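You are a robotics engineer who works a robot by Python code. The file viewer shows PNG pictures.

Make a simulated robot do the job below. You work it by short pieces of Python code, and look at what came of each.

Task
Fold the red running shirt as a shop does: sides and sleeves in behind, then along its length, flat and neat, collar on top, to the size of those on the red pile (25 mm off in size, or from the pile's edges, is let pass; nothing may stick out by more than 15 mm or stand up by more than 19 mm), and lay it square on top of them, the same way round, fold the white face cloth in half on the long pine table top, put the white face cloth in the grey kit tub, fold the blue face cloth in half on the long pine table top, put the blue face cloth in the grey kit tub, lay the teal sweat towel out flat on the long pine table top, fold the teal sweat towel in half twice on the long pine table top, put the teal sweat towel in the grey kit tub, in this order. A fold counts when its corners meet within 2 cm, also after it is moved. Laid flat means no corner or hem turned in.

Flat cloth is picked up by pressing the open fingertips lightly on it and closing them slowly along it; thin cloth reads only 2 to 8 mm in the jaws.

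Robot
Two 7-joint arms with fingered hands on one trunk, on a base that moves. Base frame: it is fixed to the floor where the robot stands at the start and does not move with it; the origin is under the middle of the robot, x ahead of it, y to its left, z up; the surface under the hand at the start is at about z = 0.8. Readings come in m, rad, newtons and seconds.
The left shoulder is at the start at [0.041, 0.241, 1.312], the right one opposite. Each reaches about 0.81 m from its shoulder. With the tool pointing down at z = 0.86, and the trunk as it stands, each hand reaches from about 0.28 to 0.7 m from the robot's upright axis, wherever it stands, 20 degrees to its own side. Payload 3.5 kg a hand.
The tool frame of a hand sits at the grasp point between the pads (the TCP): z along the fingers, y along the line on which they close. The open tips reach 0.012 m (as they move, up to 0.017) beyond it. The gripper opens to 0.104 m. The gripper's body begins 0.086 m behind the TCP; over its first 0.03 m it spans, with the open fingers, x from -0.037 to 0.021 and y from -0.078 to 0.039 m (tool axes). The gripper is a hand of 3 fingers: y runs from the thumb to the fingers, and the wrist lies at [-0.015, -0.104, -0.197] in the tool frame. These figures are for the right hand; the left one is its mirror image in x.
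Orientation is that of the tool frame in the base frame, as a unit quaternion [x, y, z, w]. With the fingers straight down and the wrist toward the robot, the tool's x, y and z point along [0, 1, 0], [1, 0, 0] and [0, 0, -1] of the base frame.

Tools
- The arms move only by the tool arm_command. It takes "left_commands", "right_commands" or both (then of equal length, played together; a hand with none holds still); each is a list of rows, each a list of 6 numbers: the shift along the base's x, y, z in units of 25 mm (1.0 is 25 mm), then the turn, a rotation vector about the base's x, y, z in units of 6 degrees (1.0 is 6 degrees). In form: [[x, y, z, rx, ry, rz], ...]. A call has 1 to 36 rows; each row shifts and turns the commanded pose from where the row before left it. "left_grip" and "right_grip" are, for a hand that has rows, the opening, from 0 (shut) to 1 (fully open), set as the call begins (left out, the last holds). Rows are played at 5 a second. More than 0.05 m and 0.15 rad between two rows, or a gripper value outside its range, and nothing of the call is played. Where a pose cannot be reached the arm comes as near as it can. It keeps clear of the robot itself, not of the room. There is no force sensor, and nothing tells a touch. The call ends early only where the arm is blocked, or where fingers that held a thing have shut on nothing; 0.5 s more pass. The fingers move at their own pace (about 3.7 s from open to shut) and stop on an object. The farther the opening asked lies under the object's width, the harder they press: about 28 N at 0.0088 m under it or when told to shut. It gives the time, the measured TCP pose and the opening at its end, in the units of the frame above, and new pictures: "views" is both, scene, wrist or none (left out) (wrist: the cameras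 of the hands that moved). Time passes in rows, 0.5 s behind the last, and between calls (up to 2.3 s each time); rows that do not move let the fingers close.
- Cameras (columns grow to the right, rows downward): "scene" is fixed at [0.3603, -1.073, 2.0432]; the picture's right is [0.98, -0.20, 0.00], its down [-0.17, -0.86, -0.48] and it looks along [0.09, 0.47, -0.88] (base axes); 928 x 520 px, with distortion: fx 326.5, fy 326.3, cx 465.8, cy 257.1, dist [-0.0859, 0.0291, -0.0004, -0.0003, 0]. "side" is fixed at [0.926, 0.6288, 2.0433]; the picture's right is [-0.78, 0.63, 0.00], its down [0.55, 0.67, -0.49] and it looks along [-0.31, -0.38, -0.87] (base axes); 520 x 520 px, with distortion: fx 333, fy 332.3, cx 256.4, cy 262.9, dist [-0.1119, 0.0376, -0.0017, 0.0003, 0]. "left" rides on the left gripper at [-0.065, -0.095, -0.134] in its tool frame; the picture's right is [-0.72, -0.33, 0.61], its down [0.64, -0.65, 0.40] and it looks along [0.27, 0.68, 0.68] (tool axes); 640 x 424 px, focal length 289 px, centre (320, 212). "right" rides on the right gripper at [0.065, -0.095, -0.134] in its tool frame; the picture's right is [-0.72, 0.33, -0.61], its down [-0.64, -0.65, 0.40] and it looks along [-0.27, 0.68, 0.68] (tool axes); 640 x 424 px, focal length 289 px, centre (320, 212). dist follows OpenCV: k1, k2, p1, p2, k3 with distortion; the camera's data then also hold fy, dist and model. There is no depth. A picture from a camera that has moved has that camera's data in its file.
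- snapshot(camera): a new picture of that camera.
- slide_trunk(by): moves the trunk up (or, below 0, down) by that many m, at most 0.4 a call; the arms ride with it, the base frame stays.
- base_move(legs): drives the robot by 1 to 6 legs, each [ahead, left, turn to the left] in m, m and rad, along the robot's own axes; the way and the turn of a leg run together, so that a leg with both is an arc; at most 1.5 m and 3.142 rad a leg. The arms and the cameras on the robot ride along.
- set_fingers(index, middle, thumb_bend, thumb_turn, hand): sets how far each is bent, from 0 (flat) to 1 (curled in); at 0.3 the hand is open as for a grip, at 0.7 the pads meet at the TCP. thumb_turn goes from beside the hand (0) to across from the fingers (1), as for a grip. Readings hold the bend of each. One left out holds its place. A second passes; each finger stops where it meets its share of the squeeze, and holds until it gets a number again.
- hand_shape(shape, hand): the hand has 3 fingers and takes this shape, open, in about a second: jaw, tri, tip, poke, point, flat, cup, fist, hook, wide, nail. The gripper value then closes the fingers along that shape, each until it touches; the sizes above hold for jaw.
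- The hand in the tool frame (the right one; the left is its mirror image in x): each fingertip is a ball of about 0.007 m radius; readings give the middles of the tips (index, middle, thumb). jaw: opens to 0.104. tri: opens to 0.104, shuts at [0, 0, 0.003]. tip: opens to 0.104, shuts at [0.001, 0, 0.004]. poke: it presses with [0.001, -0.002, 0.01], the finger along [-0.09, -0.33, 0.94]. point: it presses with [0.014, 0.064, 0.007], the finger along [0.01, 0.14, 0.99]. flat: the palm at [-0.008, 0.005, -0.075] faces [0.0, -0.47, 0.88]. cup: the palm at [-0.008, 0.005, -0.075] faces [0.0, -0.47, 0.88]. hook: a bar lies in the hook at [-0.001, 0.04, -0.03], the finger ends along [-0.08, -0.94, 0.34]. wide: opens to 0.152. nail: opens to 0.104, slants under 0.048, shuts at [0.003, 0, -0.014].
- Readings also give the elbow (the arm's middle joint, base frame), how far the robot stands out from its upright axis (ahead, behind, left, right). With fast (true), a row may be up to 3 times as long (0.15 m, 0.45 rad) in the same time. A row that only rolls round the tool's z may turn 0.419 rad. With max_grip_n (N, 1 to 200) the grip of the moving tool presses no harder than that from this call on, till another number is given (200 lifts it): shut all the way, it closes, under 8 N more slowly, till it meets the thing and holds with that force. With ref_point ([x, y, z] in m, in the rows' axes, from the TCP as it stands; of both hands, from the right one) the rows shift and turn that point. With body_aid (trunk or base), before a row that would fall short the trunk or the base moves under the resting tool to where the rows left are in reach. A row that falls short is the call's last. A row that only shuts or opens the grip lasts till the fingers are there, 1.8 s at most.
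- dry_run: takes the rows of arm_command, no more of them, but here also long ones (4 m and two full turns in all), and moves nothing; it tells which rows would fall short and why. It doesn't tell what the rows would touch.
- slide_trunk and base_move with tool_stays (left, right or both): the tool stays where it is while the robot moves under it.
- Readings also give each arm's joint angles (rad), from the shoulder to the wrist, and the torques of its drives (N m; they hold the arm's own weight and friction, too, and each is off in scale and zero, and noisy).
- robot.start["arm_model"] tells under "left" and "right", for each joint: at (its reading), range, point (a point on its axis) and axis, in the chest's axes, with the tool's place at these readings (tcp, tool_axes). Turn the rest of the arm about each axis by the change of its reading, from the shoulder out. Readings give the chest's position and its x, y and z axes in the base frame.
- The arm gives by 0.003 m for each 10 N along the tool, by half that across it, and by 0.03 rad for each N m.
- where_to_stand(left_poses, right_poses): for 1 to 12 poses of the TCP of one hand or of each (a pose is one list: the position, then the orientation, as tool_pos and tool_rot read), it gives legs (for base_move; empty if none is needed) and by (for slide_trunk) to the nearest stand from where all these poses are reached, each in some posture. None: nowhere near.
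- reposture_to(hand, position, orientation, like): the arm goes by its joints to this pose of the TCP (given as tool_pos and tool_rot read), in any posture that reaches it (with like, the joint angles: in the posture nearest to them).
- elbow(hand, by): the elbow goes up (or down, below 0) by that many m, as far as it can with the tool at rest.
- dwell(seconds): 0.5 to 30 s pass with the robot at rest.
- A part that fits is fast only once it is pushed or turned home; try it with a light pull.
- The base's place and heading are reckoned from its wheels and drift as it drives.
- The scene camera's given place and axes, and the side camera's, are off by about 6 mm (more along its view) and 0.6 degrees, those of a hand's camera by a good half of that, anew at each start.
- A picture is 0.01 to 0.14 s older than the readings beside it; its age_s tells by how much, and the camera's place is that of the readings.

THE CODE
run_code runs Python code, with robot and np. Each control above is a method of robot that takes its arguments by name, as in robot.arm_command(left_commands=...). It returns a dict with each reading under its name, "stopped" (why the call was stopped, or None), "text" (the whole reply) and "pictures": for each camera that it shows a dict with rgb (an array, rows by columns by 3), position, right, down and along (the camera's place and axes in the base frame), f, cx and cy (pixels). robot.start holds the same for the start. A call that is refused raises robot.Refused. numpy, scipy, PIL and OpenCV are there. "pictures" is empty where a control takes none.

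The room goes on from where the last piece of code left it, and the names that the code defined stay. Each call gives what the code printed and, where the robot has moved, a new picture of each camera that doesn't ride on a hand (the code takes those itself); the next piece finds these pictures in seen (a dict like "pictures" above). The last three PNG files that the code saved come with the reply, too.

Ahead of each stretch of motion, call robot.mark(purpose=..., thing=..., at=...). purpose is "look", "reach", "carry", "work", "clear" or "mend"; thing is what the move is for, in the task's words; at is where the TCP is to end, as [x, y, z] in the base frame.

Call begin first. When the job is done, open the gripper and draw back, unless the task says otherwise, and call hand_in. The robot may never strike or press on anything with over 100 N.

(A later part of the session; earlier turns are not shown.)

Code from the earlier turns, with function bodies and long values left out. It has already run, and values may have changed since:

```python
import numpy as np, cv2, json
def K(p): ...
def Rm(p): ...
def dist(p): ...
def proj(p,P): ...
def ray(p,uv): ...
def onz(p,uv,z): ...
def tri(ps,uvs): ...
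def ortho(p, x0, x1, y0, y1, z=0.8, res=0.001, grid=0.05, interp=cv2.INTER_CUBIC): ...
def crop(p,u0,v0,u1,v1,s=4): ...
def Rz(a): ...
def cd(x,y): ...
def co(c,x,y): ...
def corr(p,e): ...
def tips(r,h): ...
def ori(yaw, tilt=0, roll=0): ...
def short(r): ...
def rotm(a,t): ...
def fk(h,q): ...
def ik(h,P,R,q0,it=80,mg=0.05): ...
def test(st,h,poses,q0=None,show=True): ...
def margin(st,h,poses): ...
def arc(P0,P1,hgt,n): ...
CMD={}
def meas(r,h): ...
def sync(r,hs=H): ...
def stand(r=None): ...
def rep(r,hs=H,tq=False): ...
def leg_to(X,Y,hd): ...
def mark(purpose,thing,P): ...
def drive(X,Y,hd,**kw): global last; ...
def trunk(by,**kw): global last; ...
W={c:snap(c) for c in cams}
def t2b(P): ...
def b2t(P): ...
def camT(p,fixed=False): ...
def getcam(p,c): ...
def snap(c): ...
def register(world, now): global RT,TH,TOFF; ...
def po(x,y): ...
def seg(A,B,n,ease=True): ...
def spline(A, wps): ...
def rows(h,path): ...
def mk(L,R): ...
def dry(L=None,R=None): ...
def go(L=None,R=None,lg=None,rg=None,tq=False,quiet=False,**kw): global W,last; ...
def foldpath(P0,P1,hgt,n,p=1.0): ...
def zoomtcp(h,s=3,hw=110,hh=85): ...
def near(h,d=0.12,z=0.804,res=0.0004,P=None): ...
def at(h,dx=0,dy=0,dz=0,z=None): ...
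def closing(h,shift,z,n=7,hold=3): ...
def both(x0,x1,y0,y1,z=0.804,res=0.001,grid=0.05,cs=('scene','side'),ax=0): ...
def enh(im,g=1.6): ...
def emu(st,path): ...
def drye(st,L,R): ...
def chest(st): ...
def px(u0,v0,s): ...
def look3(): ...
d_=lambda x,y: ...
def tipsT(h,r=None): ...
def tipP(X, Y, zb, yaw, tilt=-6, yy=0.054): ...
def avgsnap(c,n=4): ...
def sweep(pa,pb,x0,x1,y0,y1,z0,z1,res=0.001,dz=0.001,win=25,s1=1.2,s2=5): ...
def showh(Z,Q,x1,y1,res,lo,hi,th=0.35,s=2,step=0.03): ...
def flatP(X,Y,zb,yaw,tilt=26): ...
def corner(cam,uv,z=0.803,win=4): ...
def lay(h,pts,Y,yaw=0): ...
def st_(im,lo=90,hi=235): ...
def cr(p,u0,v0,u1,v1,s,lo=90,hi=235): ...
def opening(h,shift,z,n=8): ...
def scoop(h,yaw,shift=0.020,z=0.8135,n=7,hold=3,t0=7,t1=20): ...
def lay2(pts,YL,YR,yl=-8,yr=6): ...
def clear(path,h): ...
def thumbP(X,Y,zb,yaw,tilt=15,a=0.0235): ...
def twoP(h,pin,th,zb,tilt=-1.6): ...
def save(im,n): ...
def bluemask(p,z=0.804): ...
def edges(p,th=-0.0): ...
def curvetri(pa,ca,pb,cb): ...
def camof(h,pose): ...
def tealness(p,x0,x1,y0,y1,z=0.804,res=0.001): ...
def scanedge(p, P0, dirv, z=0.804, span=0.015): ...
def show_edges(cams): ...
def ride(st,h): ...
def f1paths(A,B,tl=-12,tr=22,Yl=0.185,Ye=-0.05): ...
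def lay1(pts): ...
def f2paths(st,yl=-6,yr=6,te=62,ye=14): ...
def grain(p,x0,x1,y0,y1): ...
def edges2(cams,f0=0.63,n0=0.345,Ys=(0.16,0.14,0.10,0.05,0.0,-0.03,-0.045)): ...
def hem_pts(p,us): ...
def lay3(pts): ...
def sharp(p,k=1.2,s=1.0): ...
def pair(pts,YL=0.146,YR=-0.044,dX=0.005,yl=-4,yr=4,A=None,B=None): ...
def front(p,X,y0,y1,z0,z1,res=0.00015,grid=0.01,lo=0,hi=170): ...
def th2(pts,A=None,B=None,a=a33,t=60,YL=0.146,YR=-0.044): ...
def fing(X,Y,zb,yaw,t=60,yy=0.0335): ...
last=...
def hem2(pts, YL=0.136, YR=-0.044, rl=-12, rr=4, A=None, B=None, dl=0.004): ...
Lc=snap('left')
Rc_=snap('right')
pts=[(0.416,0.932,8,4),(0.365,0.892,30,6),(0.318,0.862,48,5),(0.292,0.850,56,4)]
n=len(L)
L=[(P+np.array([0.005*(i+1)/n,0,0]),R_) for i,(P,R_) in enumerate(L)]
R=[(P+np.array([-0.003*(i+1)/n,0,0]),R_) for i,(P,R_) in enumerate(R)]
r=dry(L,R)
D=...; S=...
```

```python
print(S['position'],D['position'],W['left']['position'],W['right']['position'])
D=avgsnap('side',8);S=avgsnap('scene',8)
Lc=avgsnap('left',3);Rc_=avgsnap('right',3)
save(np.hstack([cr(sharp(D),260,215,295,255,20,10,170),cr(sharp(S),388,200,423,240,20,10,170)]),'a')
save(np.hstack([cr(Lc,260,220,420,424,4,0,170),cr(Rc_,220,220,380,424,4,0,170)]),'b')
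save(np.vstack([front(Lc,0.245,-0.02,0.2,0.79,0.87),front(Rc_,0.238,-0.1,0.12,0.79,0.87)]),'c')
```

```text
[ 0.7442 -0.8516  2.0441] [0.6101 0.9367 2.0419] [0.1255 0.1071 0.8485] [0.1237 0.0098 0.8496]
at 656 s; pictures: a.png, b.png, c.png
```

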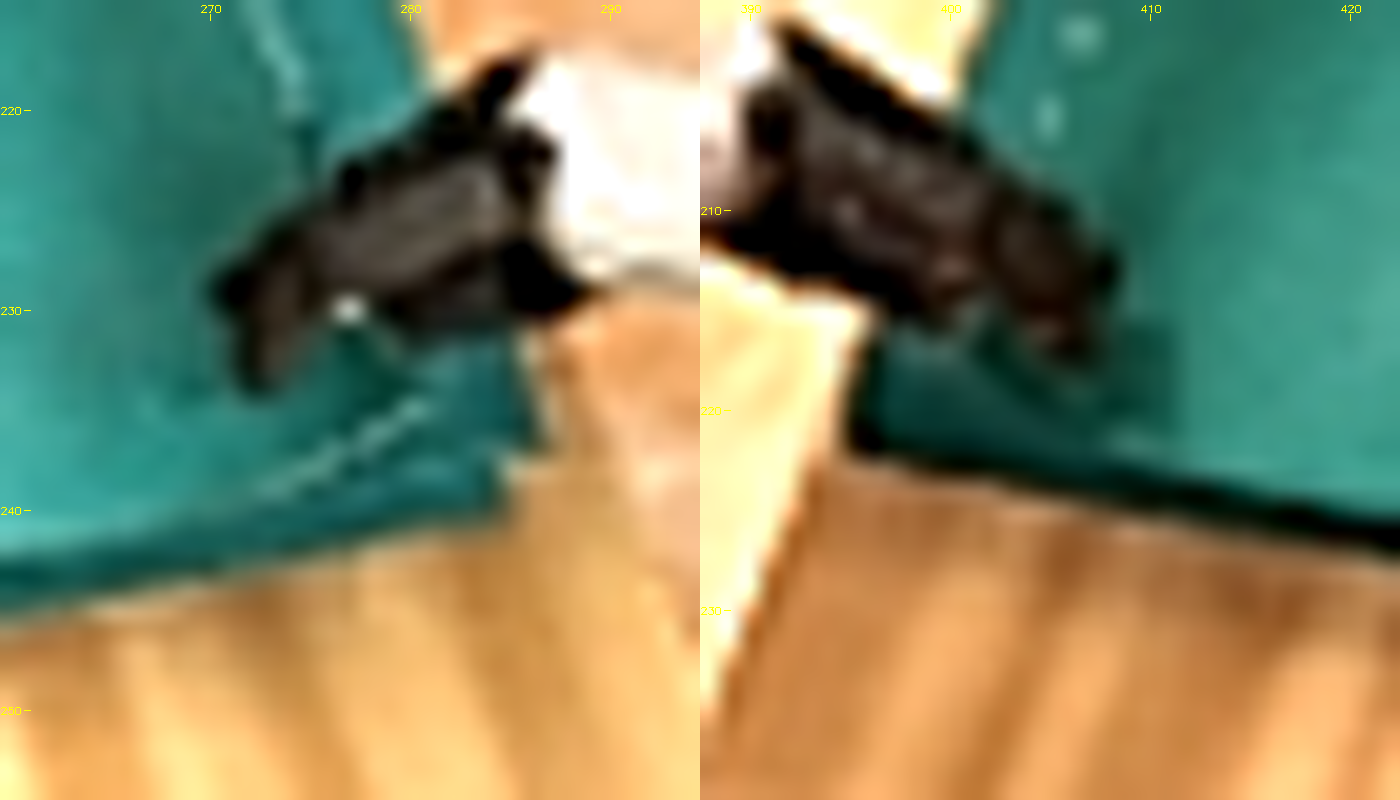

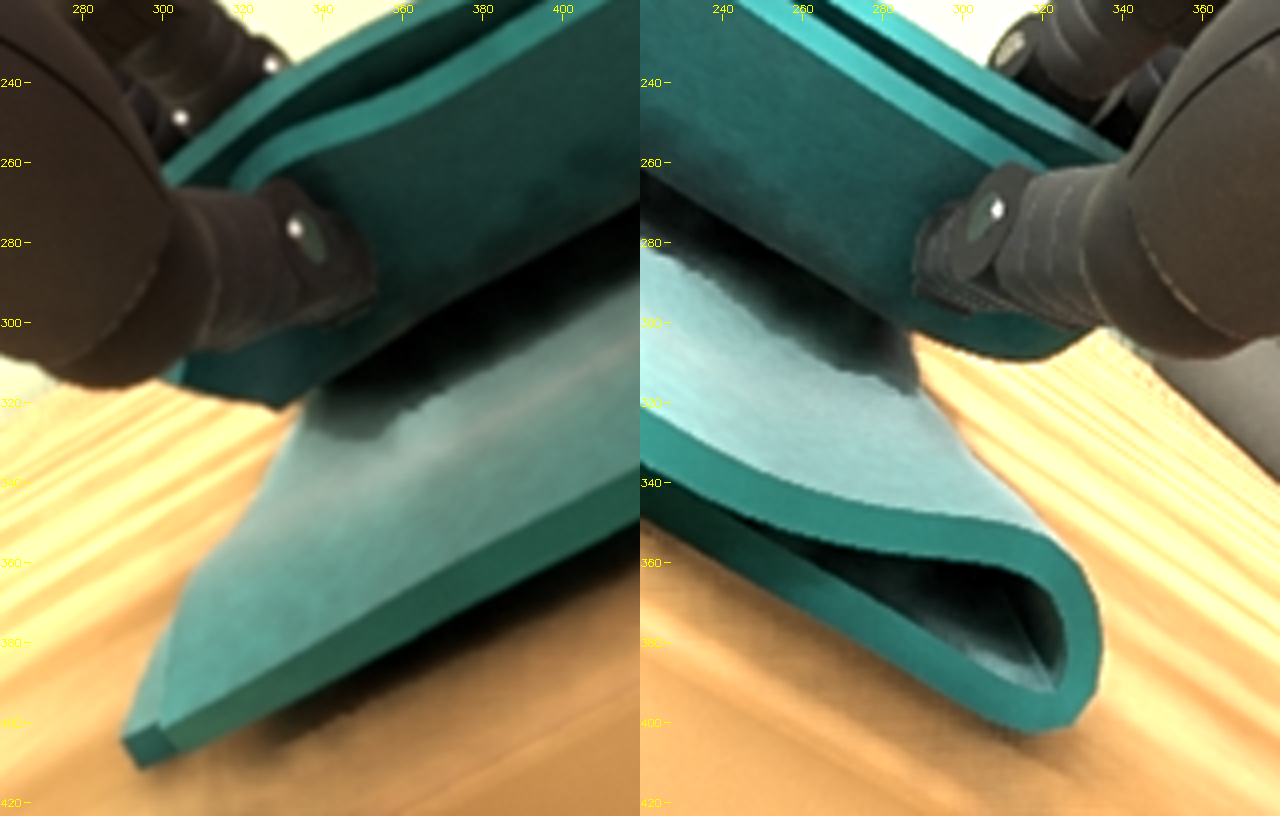

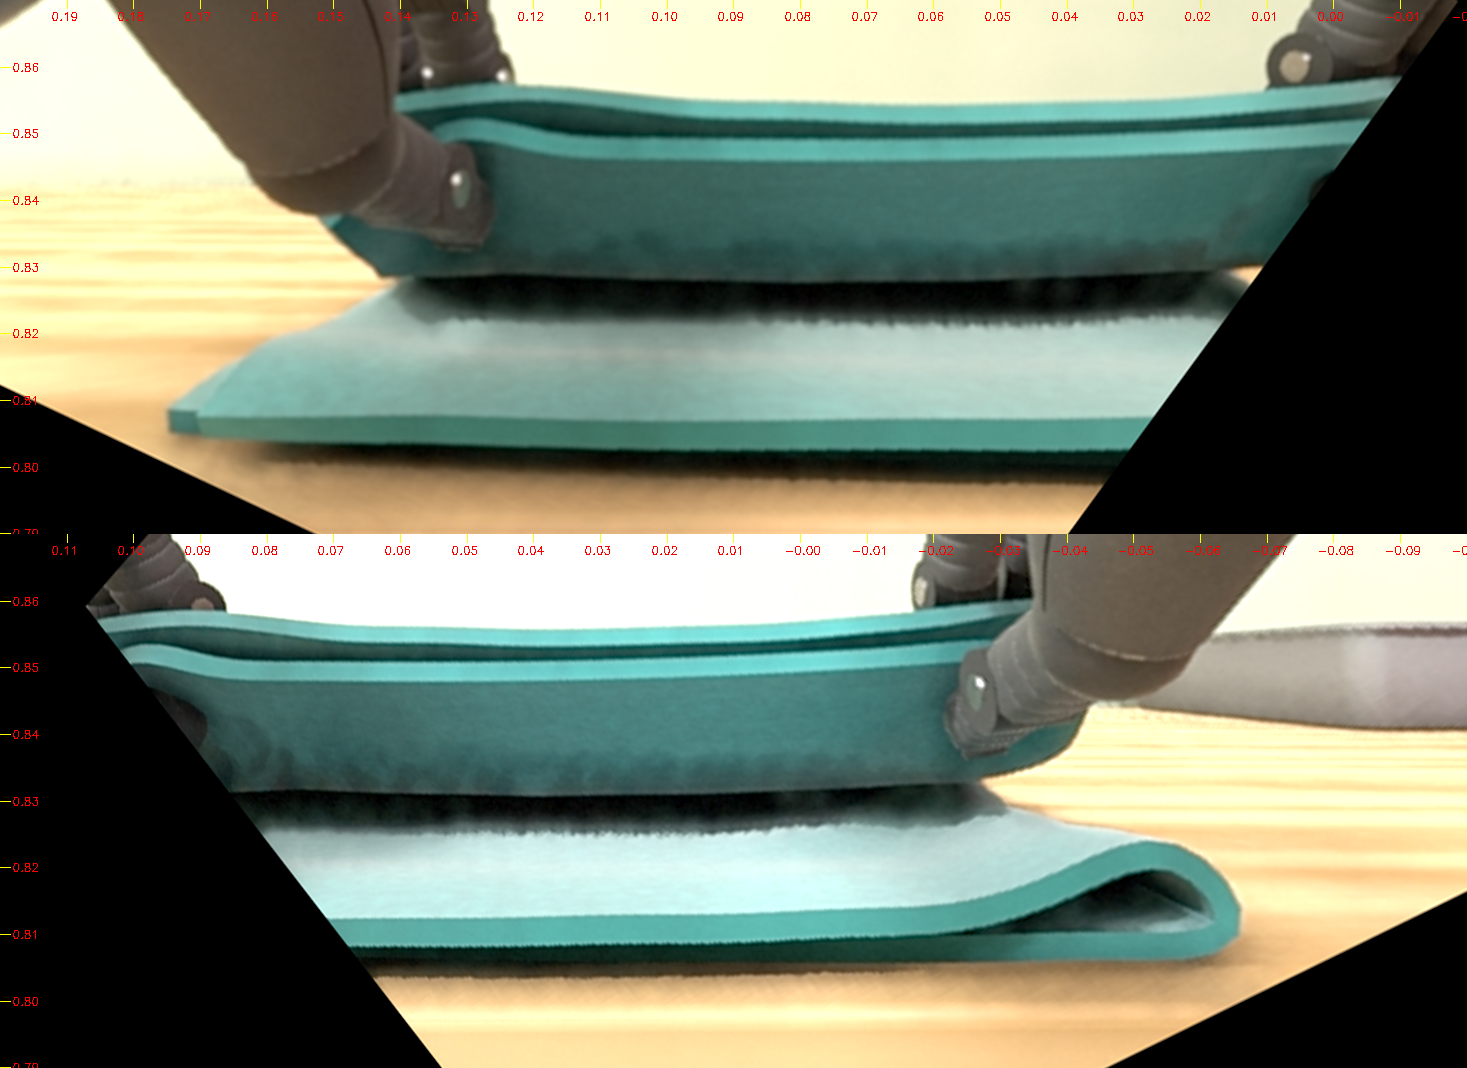

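```python
for o in (0,-0.5):
    print('L4',tri([Lc,D],[np.array([[290,404.]])+o,np.array([[285.4,240.8]])+o]))
    print('L3',tri([Lc,D],[np.array([[299.5,400.]])+o,np.array([[287.6,237.5]])+o]))
    for z in (0.845,0.85,0.855,0.86): print(z,onz(D,np.array([[281.5,235.]])+o,z))
print('wrist on z',onz(Lc,np.array([[290,404.]]),0.8053),onz(Lc,np.array([[299.5,400.]]),0.8096))
# the hem line in the side picture
for uv in [(274.3,219),(273,215.5),(271,208),(269,202)]:
    print(uv,onz(D,np.array([uv],float),0.857))
for uv in [(406.5,201),(405,205.5)]:
    print(uv,onz(S,np.array([uv],float),0.857))
save(np.hstack([ortho(sharp(S),0.22,0.36,-0.10,0.21,0.856,0.0004,0.02),ortho(sharp(D),0.22,0.36,-0.10,0.21,0.856,0.0004,0.02)])*1.6,'a')
save(np.hstack([cr(Lc,520,0,640,140,5,0,170),cr(Rc_,0,0,120,140,5,0,170)]),'b')
print(tips(last,'left'),tips(last,'right'))
```

```text
L4 (array([0.2568, 0.1814, 0.8048]), [0.0, 0.0])
L3 (array([0.2429, 0.1695, 0.8088]), [0.0003, 0.0003])
0.845 [[0.2747 0.1723 0.845 ]]
0.85 [[0.2761 0.1755 0.85  ]]
0.855 [[0.2775 0.1787 0.855 ]]
0.86 [[0.2789 0.1819 0.86  ]]
L4 (array([0.2576, 0.1802, 0.8056]), [0.0016, 0.0016])
L3 (array([0.2437, 0.1684, 0.8096]), [0.0012, 0.0012])
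0.845 [[0.276  0.1692 0.845 ]]
0.85 [[0.2774 0.1724 0.85  ]]
0.855 [[0.2787 0.1756 0.855 ]]
0.86 [[0.2801 0.1788 0.86  ]]
wrist on z [[0.2554 0.1806 0.8053]] [[0.2411 0.1682 0.8096]]
(274.3, 219) [[0.2811 0.0888 0.857 ]]
(273, 215.5) [[0.2806 0.0684 0.857 ]]
(271, 208) [[0.276  0.0248 0.857 ]]
(269, 202) [[ 0.274  -0.0115  0.857 ]]
(406.5, 201) [[0.279  0.0232 0.857 ]]
(405, 205.5) [[ 0.2798 -0.0032  0.857 ]]
[[0.304  0.1347 0.847 ]
 [0.3076 0.154  0.8444]
 [0.2968 0.1401 0.833 ]] [[ 0.2967 -0.0382  0.8511]
 [ 0.2975 -0.0555  0.8488]
 [ 0.2864 -0.0442  0.8365]]
at 656 s; pictures: a.png, b.png
```

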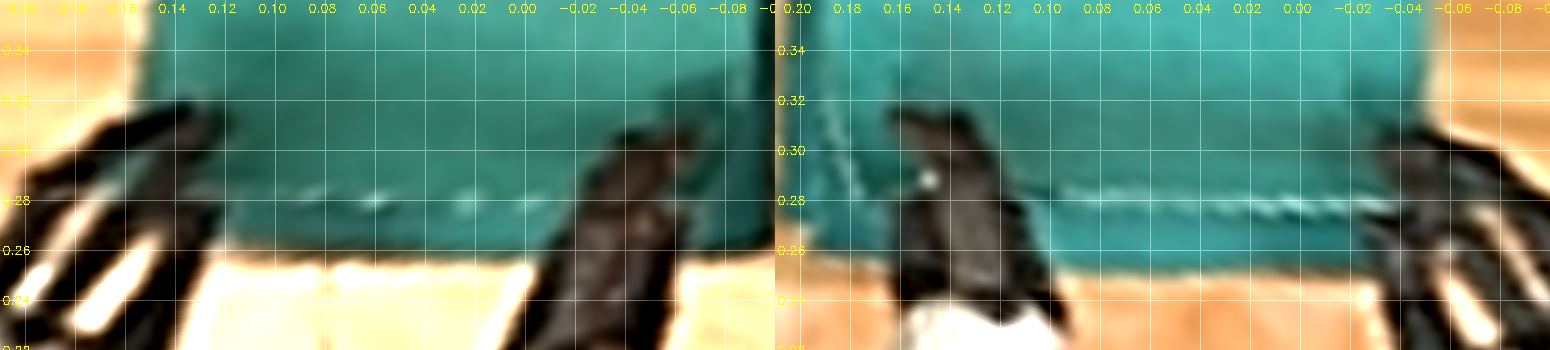

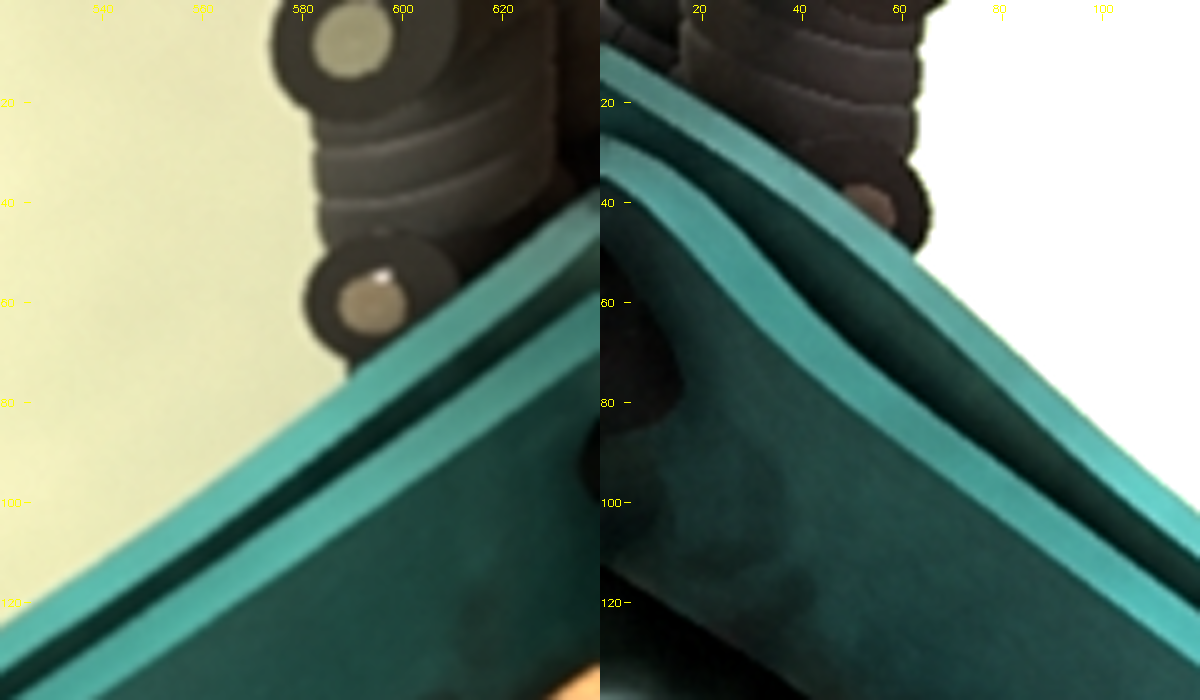

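```python
L=spline(CMD['left'],[(np.array([0.287,0.144,0.844]),ori(-1,58,-12),3),(np.array([0.280,0.145,0.836]),ori(-2,60,-12),3)])
R=spline(CMD['right'],[(np.array([0.271,-0.042,0.848]),ori(-1,58,4),3),(np.array([0.262,-0.041,0.843]),ori(-2,60,4),3)])
r=dry(L,R)
if 'fall short' not in r['text']:
    mark('work','teal sweat towel',L[-1][0])
    go(L,R)
    D=avgsnap('side',8);S=avgsnap('scene',8)
    Lc=avgsnap('left',3);Rc_=avgsnap('right',3)
    save(np.hstack([cr(sharp(D),260,215,295,255,20,10,170),cr(sharp(S),388,200,423,240,20,10,170)]),'a')
    save(np.hstack([cr(Lc,260,220,420,424,4,0,170),cr(Rc_,220,220,380,424,4,0,170)]),'b')
    save(np.vstack([front(Lc,0.25,-0.02,0.2,0.79,0.87),front(Rc_,0.24,-0.1,0.12,0.79,0.87)]),'c')
```

```text
every row is in reach
left fingertips at the last pose, as now bent (base frame): [[0.319, 0.036, 0.836], [0.329, 0.052, 0.834], [0.315, 0.044, 0.822]]
right fingertips at the last pose, as now bent (base frame): [[0.241, -0.12, 0.845], [0.235, -0.137, 0.843], [0.23, -0.122, 0.83]]
t 658.0 stopped None stand [-0.223  0.051  0.227 -0.186]
  left [0.2805 0.1442 0.8358] d(mm) [ 0.5 -0.8 -0.2] drot [-0.1 -0.2  0.4] w 0.0 tipz [0.8292 0.8267 0.8146] q [ 0.93  0.72 -1.71  2.03 -1.12 -1.35  1.99]
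  right [ 0.2627 -0.0414  0.8427] d(mm) [ 0.7 -0.4 -0.3] drot [ 0.1  0.4 -0.1] w 0.0 tipz [0.8376 0.8354 0.8231] q [ 1.04  0.56 -1.88  2.07 -0.99 -1.73  1.82]
at 658 s; pictures: scene, side, a.png, b.png, c.png
```

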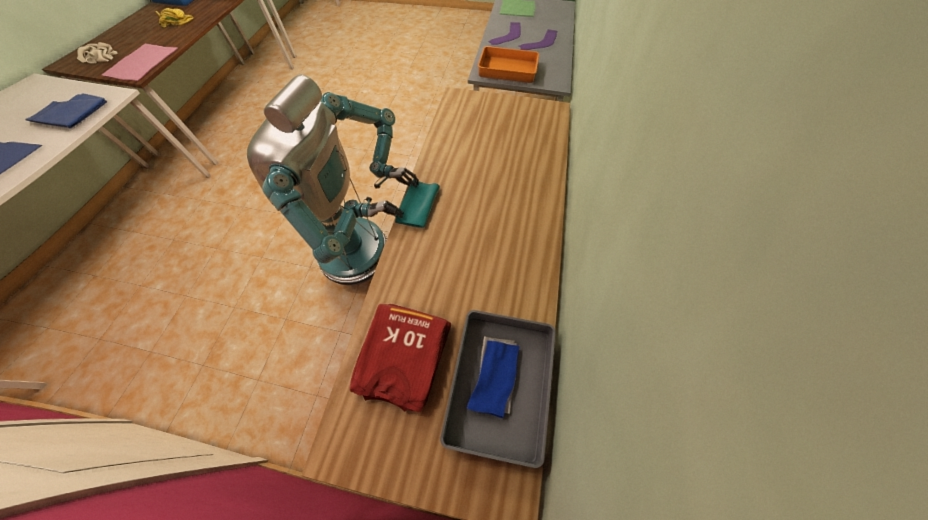

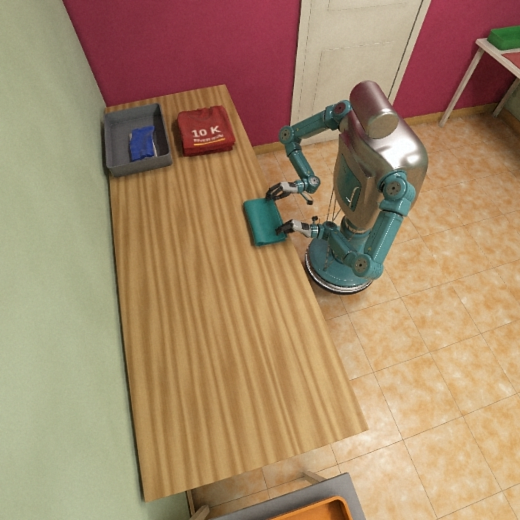

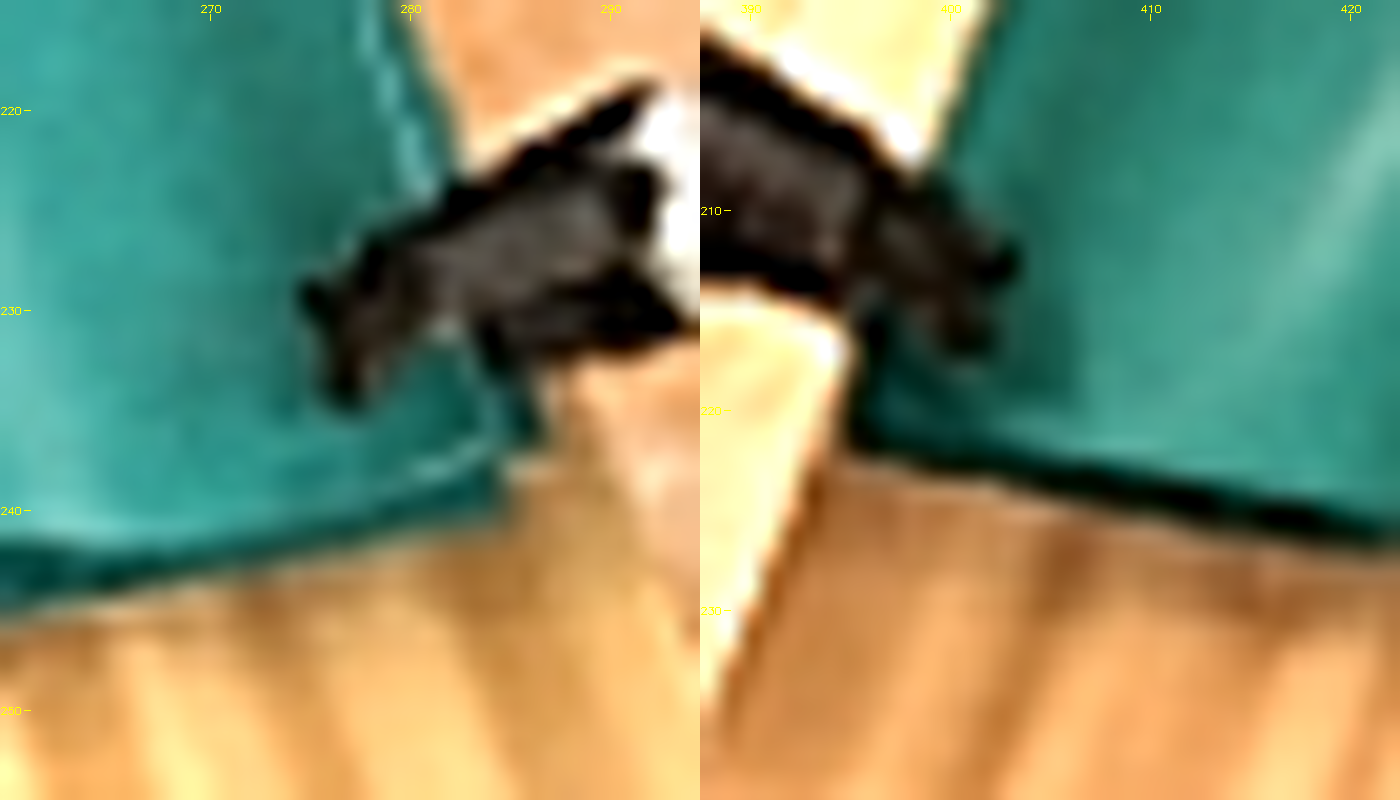

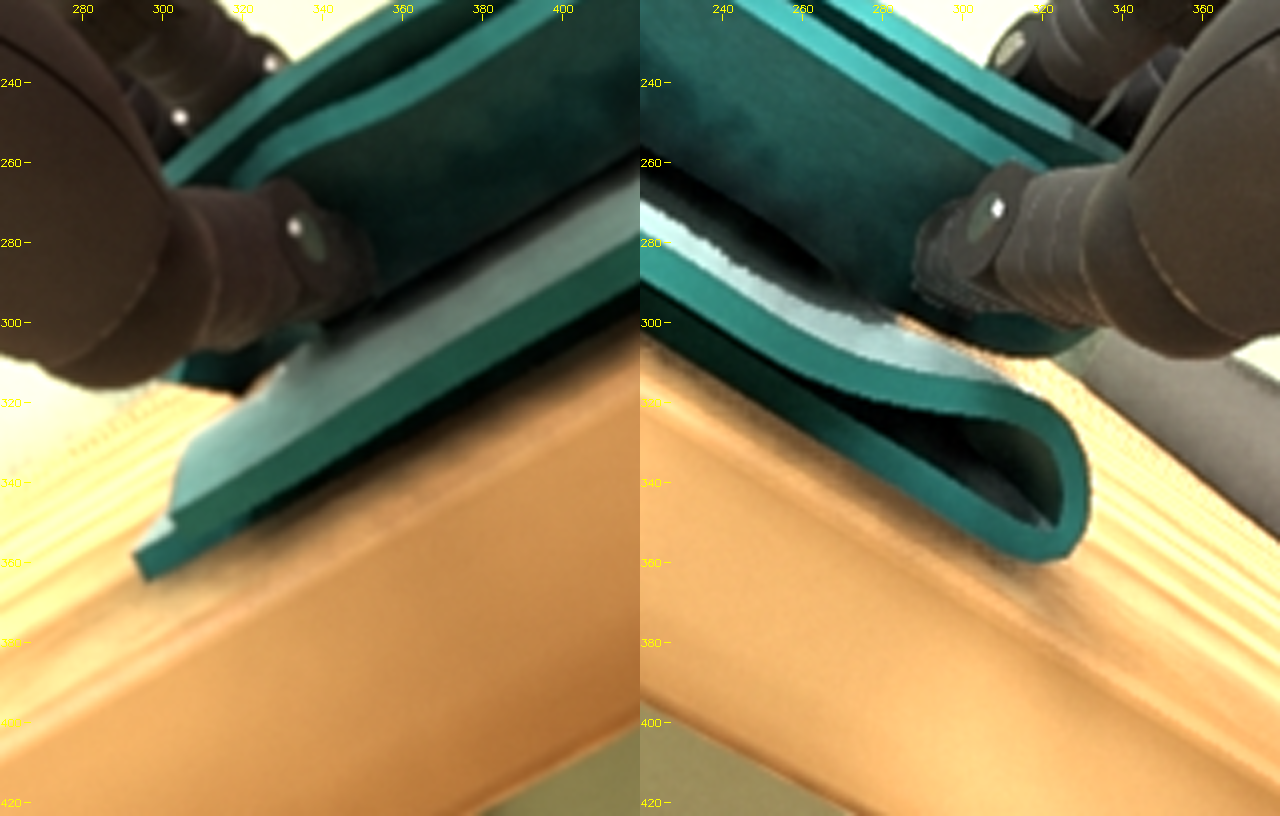

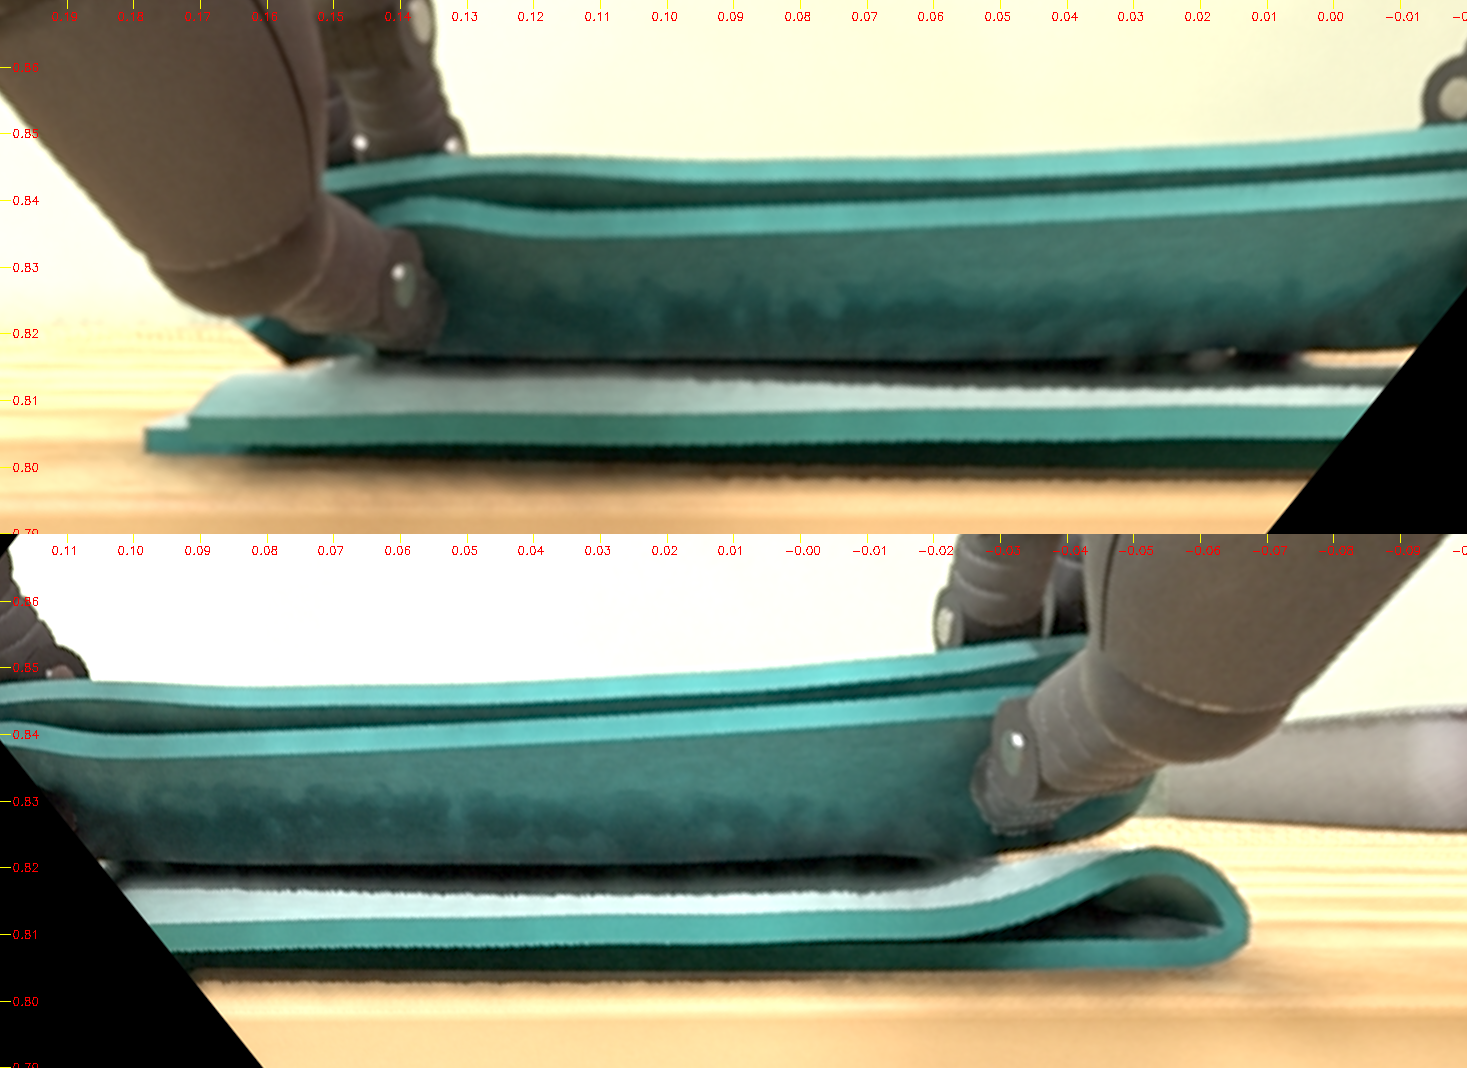

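```python
for z in (0.838,0.842,0.846): print(z,onz(D,np.array([[284.7,236.7]]),z))
print('L4',tri([Lc,D],[np.array([[292.7,358.]]),np.array([[285.4,240.8]])]))
print('L3',tri([Lc,D],[np.array([[302.,347.]]),np.array([[287.6,237.5]])]))
for uv in [(280.5,223),(278.6,217.5)]: print(onz(D,np.array([uv],float),0.846))
save(np.hstack([ortho(sharp(S),0.2,0.42,-0.10,0.21,0.845,0.0004,0.02),ortho(sharp(D),0.2,0.42,-0.10,0.21,0.845,0.0004,0.02)])*1.5,'a')
save(np.hstack([cr(sharp(D),240,190,295,255,12,10,190),cr(sharp(S),388,172,443,237,12,10,190)]),'b')
```

```text
0.838 [[0.2622 0.1804 0.838 ]]
0.842 [[0.2634 0.1829 0.842 ]]
0.846 [[0.2645 0.1854 0.846 ]]
L4 (array([0.2569, 0.1813, 0.8049]), [0.0001, 0.0001])
L3 (array([0.2428, 0.1692, 0.8086]), [0.0005, 0.0005])
[[0.2584 0.11   0.846 ]]
[[0.2568 0.0784 0.846 ]]
at 658 s; pictures: a.png, b.png
```

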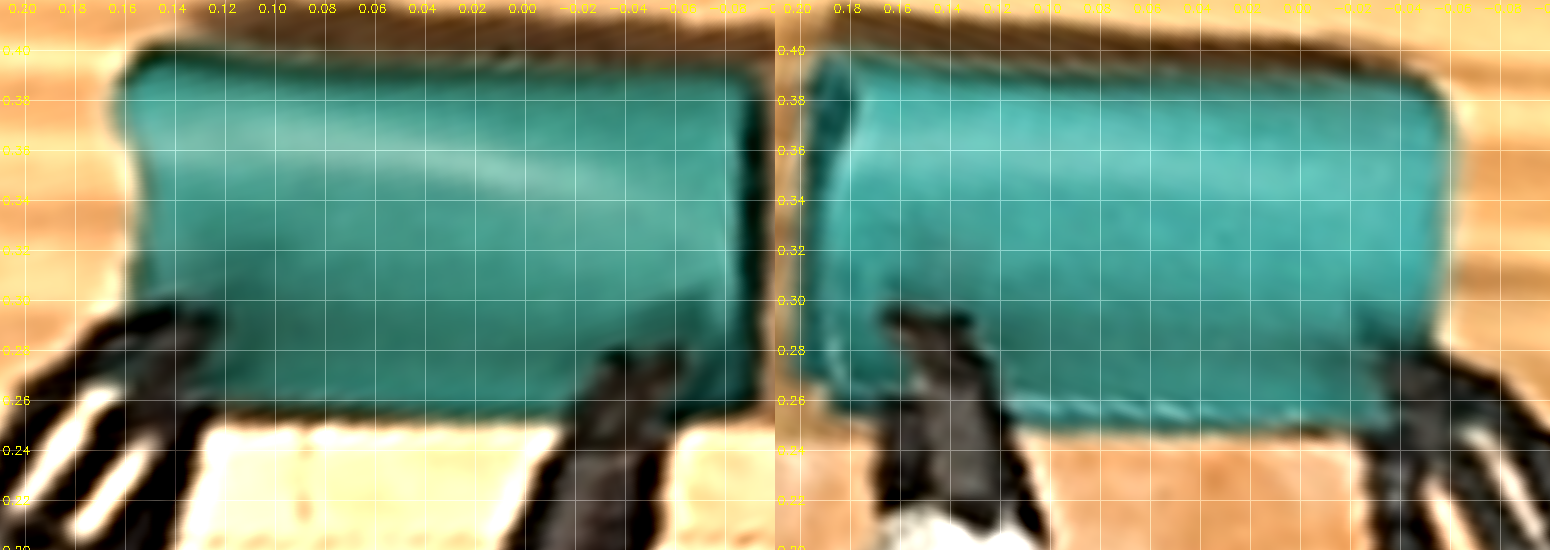

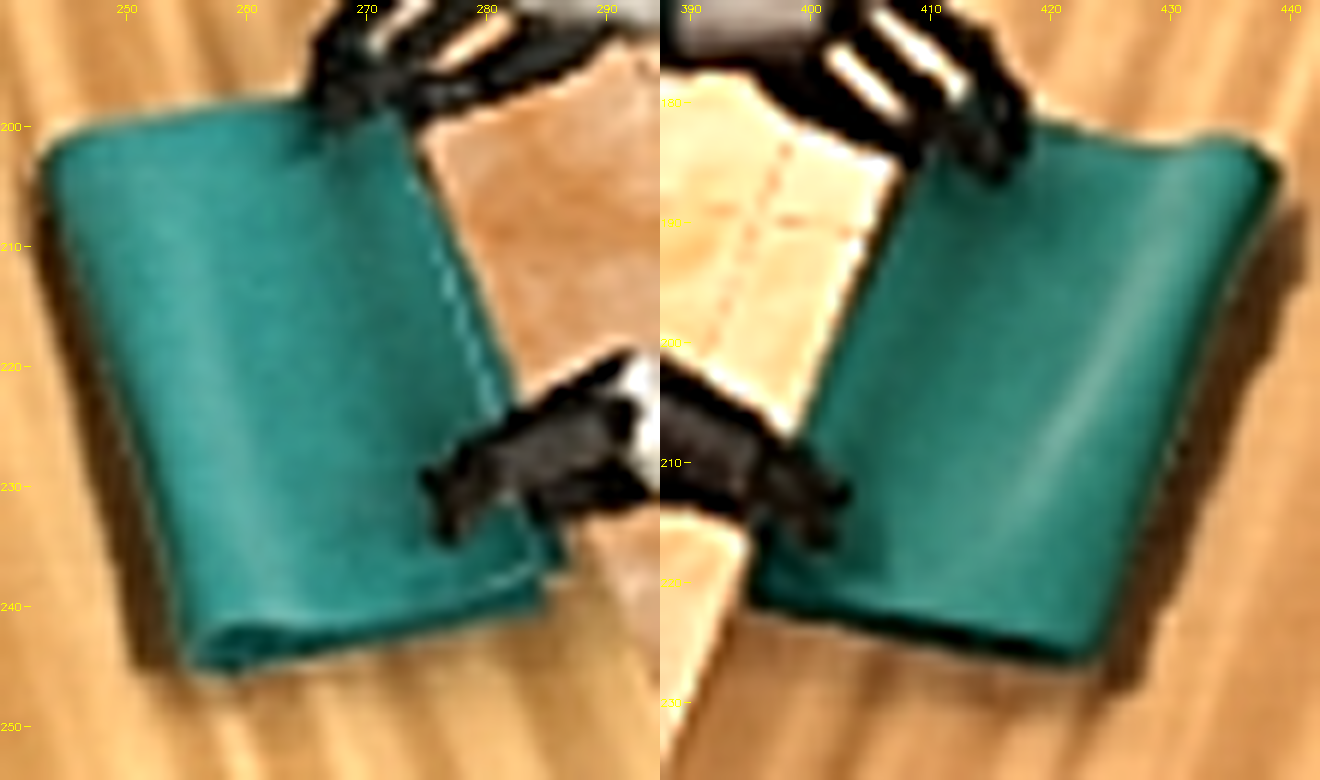

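```python
L=seg(CMD['left'],at('left',dx=-0.006,dz=0.0005),3);R=seg(CMD['right'],at('right',dx=-0.004,dz=0.001),3)
mark('work','teal sweat towel',L[-1][0])
go(L,R)
print({k:last[k] for k in last if 'bend' in k or 'finger' in k})
mark('clear','teal sweat towel',CMD['left'][0]+np.array([0,0.055,0]))
last=robot.set_fingers(hand='left',index=0.5,middle=0.5)
print(last['stopped'],tips(last,'left'))
D=avgsnap('side',8);Lc=avgsnap('left',3);Rc_=avgsnap('right',3)
save(np.hstack([cr(sharp(D),260,215,295,255,20,10,170),cr(Lc,240,190,400,390,4,0,170)]),'a')
save(np.vstack([front(Lc,0.25,-0.02,0.2,0.79,0.87),front(Rc_,0.24,-0.1,0.12,0.79,0.87)]),'c')
```

```text
t 659.0 stopped None stand [-0.223  0.051  0.227 -0.186]
  left [0.2751 0.1446 0.8365] d(mm) [ 1.1 -0.4  0. ] drot [ 0.  -0.3  0.3] w 0.0 tipz [0.8299 0.8275 0.8153] q [ 0.92  0.72 -1.72  2.04 -1.13 -1.36  1.98]
  right [ 0.2592 -0.0415  0.8436] d(mm) [ 1.2 -0.5 -0.4] drot [0.1 0.3 0.1] w 0.0 tipz [0.8385 0.8363 0.824 ] q [ 1.03  0.56 -1.88  2.08 -1.   -1.74  1.81]
{'left_bend': [0.7, 0.71, 0.67, 1.0], 'left_fingertips': [[-0.0061, 0.0017, 0.0036], [0.0138, 0.0015, 0.004], [-0.0004, -0.014, 0.0043]], 'right_bend': [0.68, 0.69, 0.7, 1.0], 'right_fingertips': [[0.0055, 0.0049, 0.0051], [-0.0119, 0.0035, 0.0058], [0.0001, -0.0121, 0.0043]]}
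None [[0.3001 0.1349 0.8699]
 [0.2967 0.154  0.8622]
 [0.2755 0.1424 0.8577]]
at 661 s; pictures: scene, side, a.png, c.png
```

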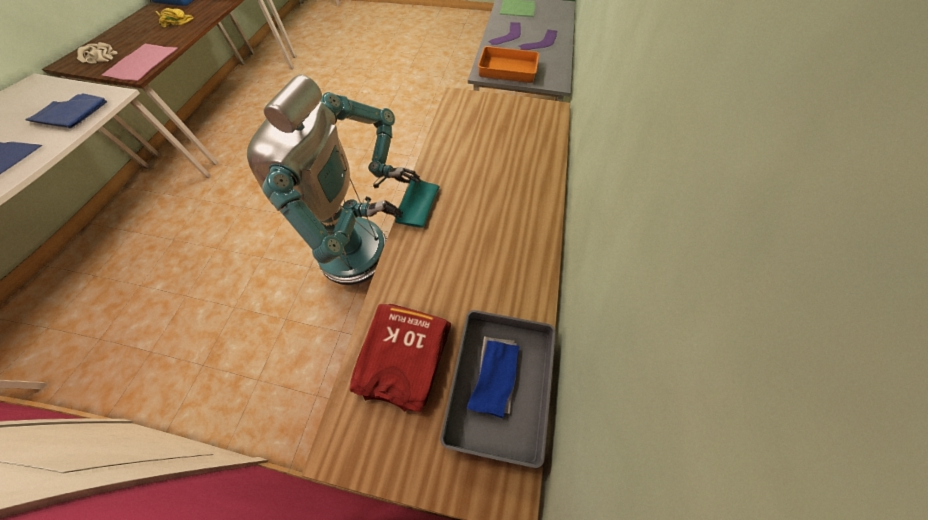

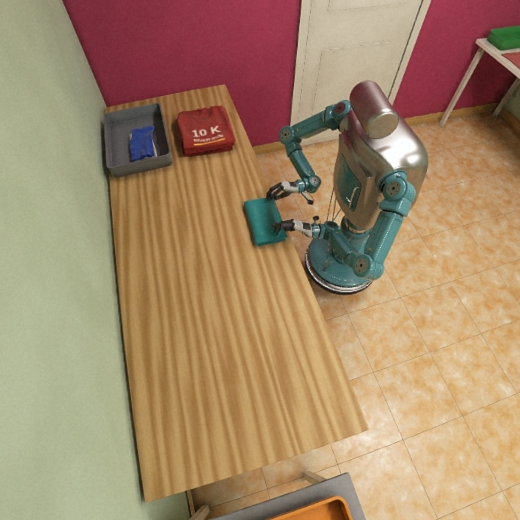

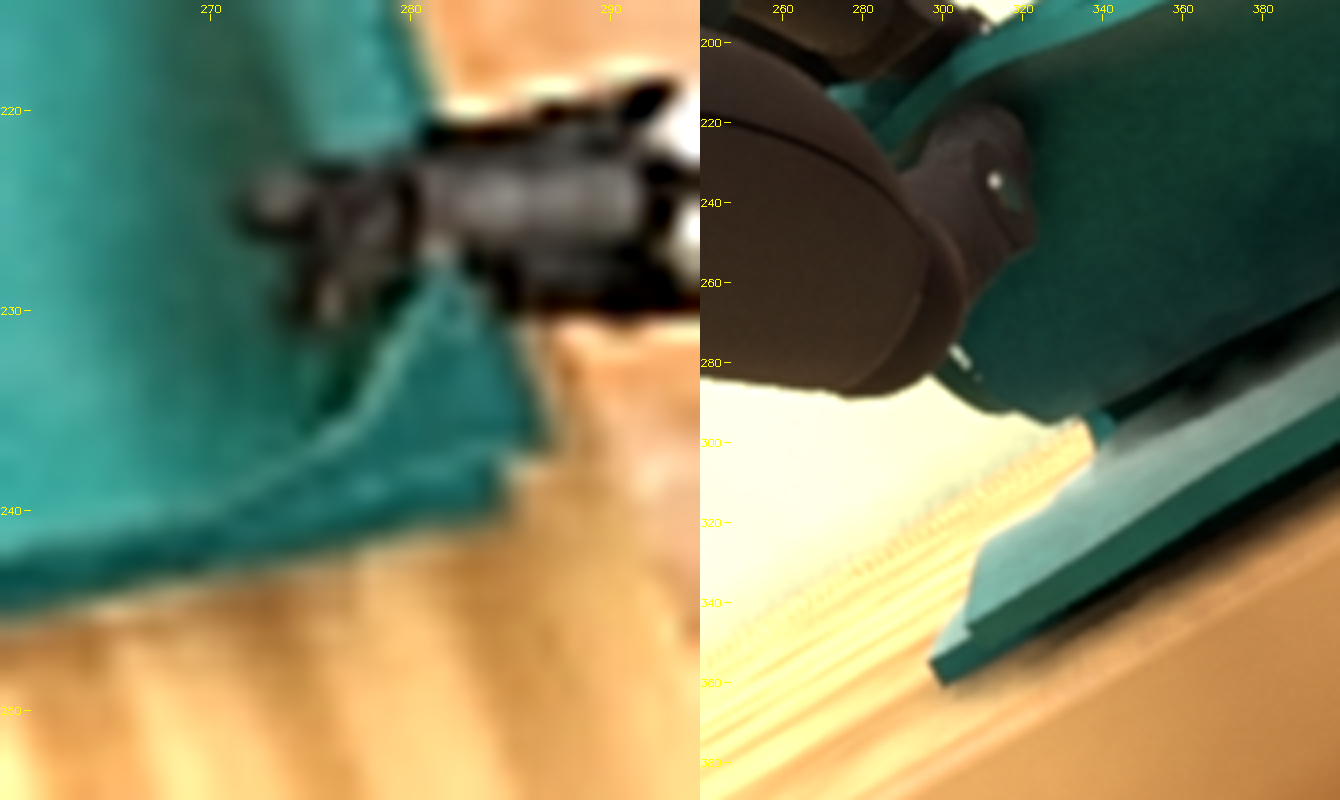

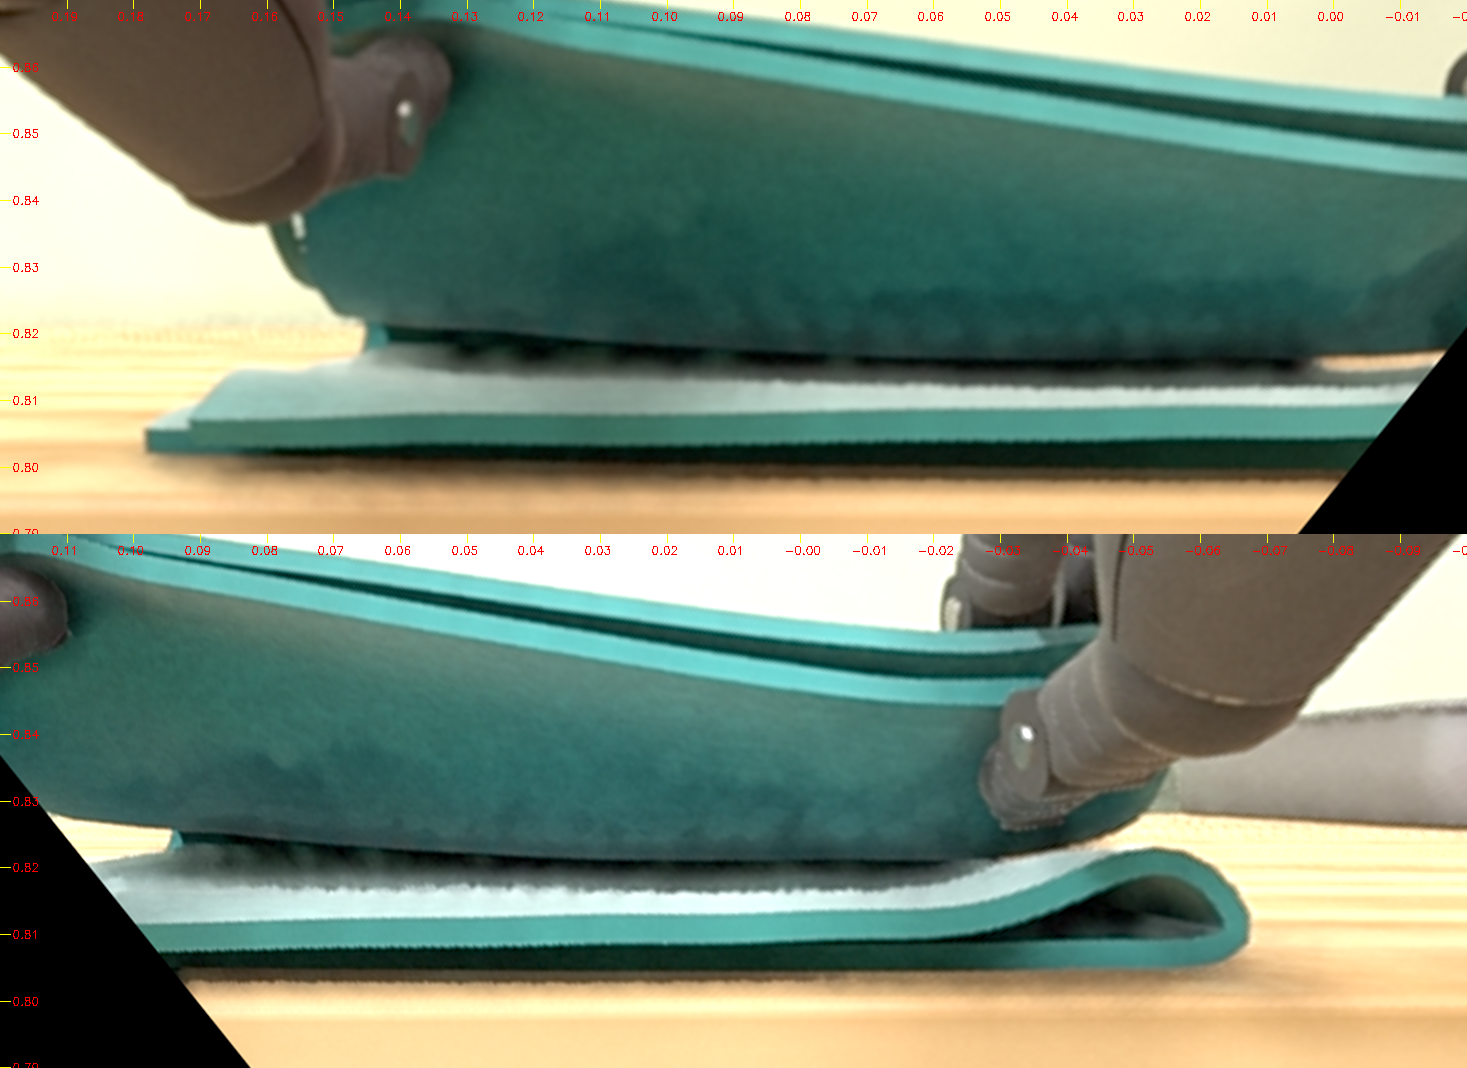

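```python
print({k:last[k] for k in last if 'bend' in k or 'finger' in k})
mark('mend','teal sweat towel',CMD['left'][0])
last=robot.set_fingers(hand='left',thumb_bend=0.67,index=0.48,middle=0.48)
print(last['stopped'],tips(last,'left'),last['left_bend'])
D=avgsnap('side',8);Lc=avgsnap('left',3);Rc_=avgsnap('right',3)
save(np.hstack([cr(sharp(D),260,215,295,255,20,10,170),cr(Lc,240,190,400,390,4,0,170)]),'a')
save(np.vstack([front(Lc,0.25,-0.02,0.2,0.79,0.87),front(Rc_,0.24,-0.1,0.12,0.79,0.87)]),'c')
```

```text
{'left_bend': [0.39, 0.5, 0.83, 1.0], 'left_fingertips': [[-0.0074, 0.0416, 0.007], [0.0113, 0.033, 0.0034], [-0.004, 0.0188, -0.0097]], 'right_bend': [0.68, 0.69, 0.7, 1.0], 'right_fingertips': [[0.0055, 0.0049, 0.0051], [-0.0119, 0.0035, 0.0058], [0.0001, -0.0121, 0.0043]]}
None [[0.303  0.1364 0.8786]
 [0.2986 0.153  0.8644]
 [0.2722 0.1492 0.8261]] [0.34, 0.48, 0.67, 1.0]
at 662 s; pictures: scene, side, a.png, c.png
```

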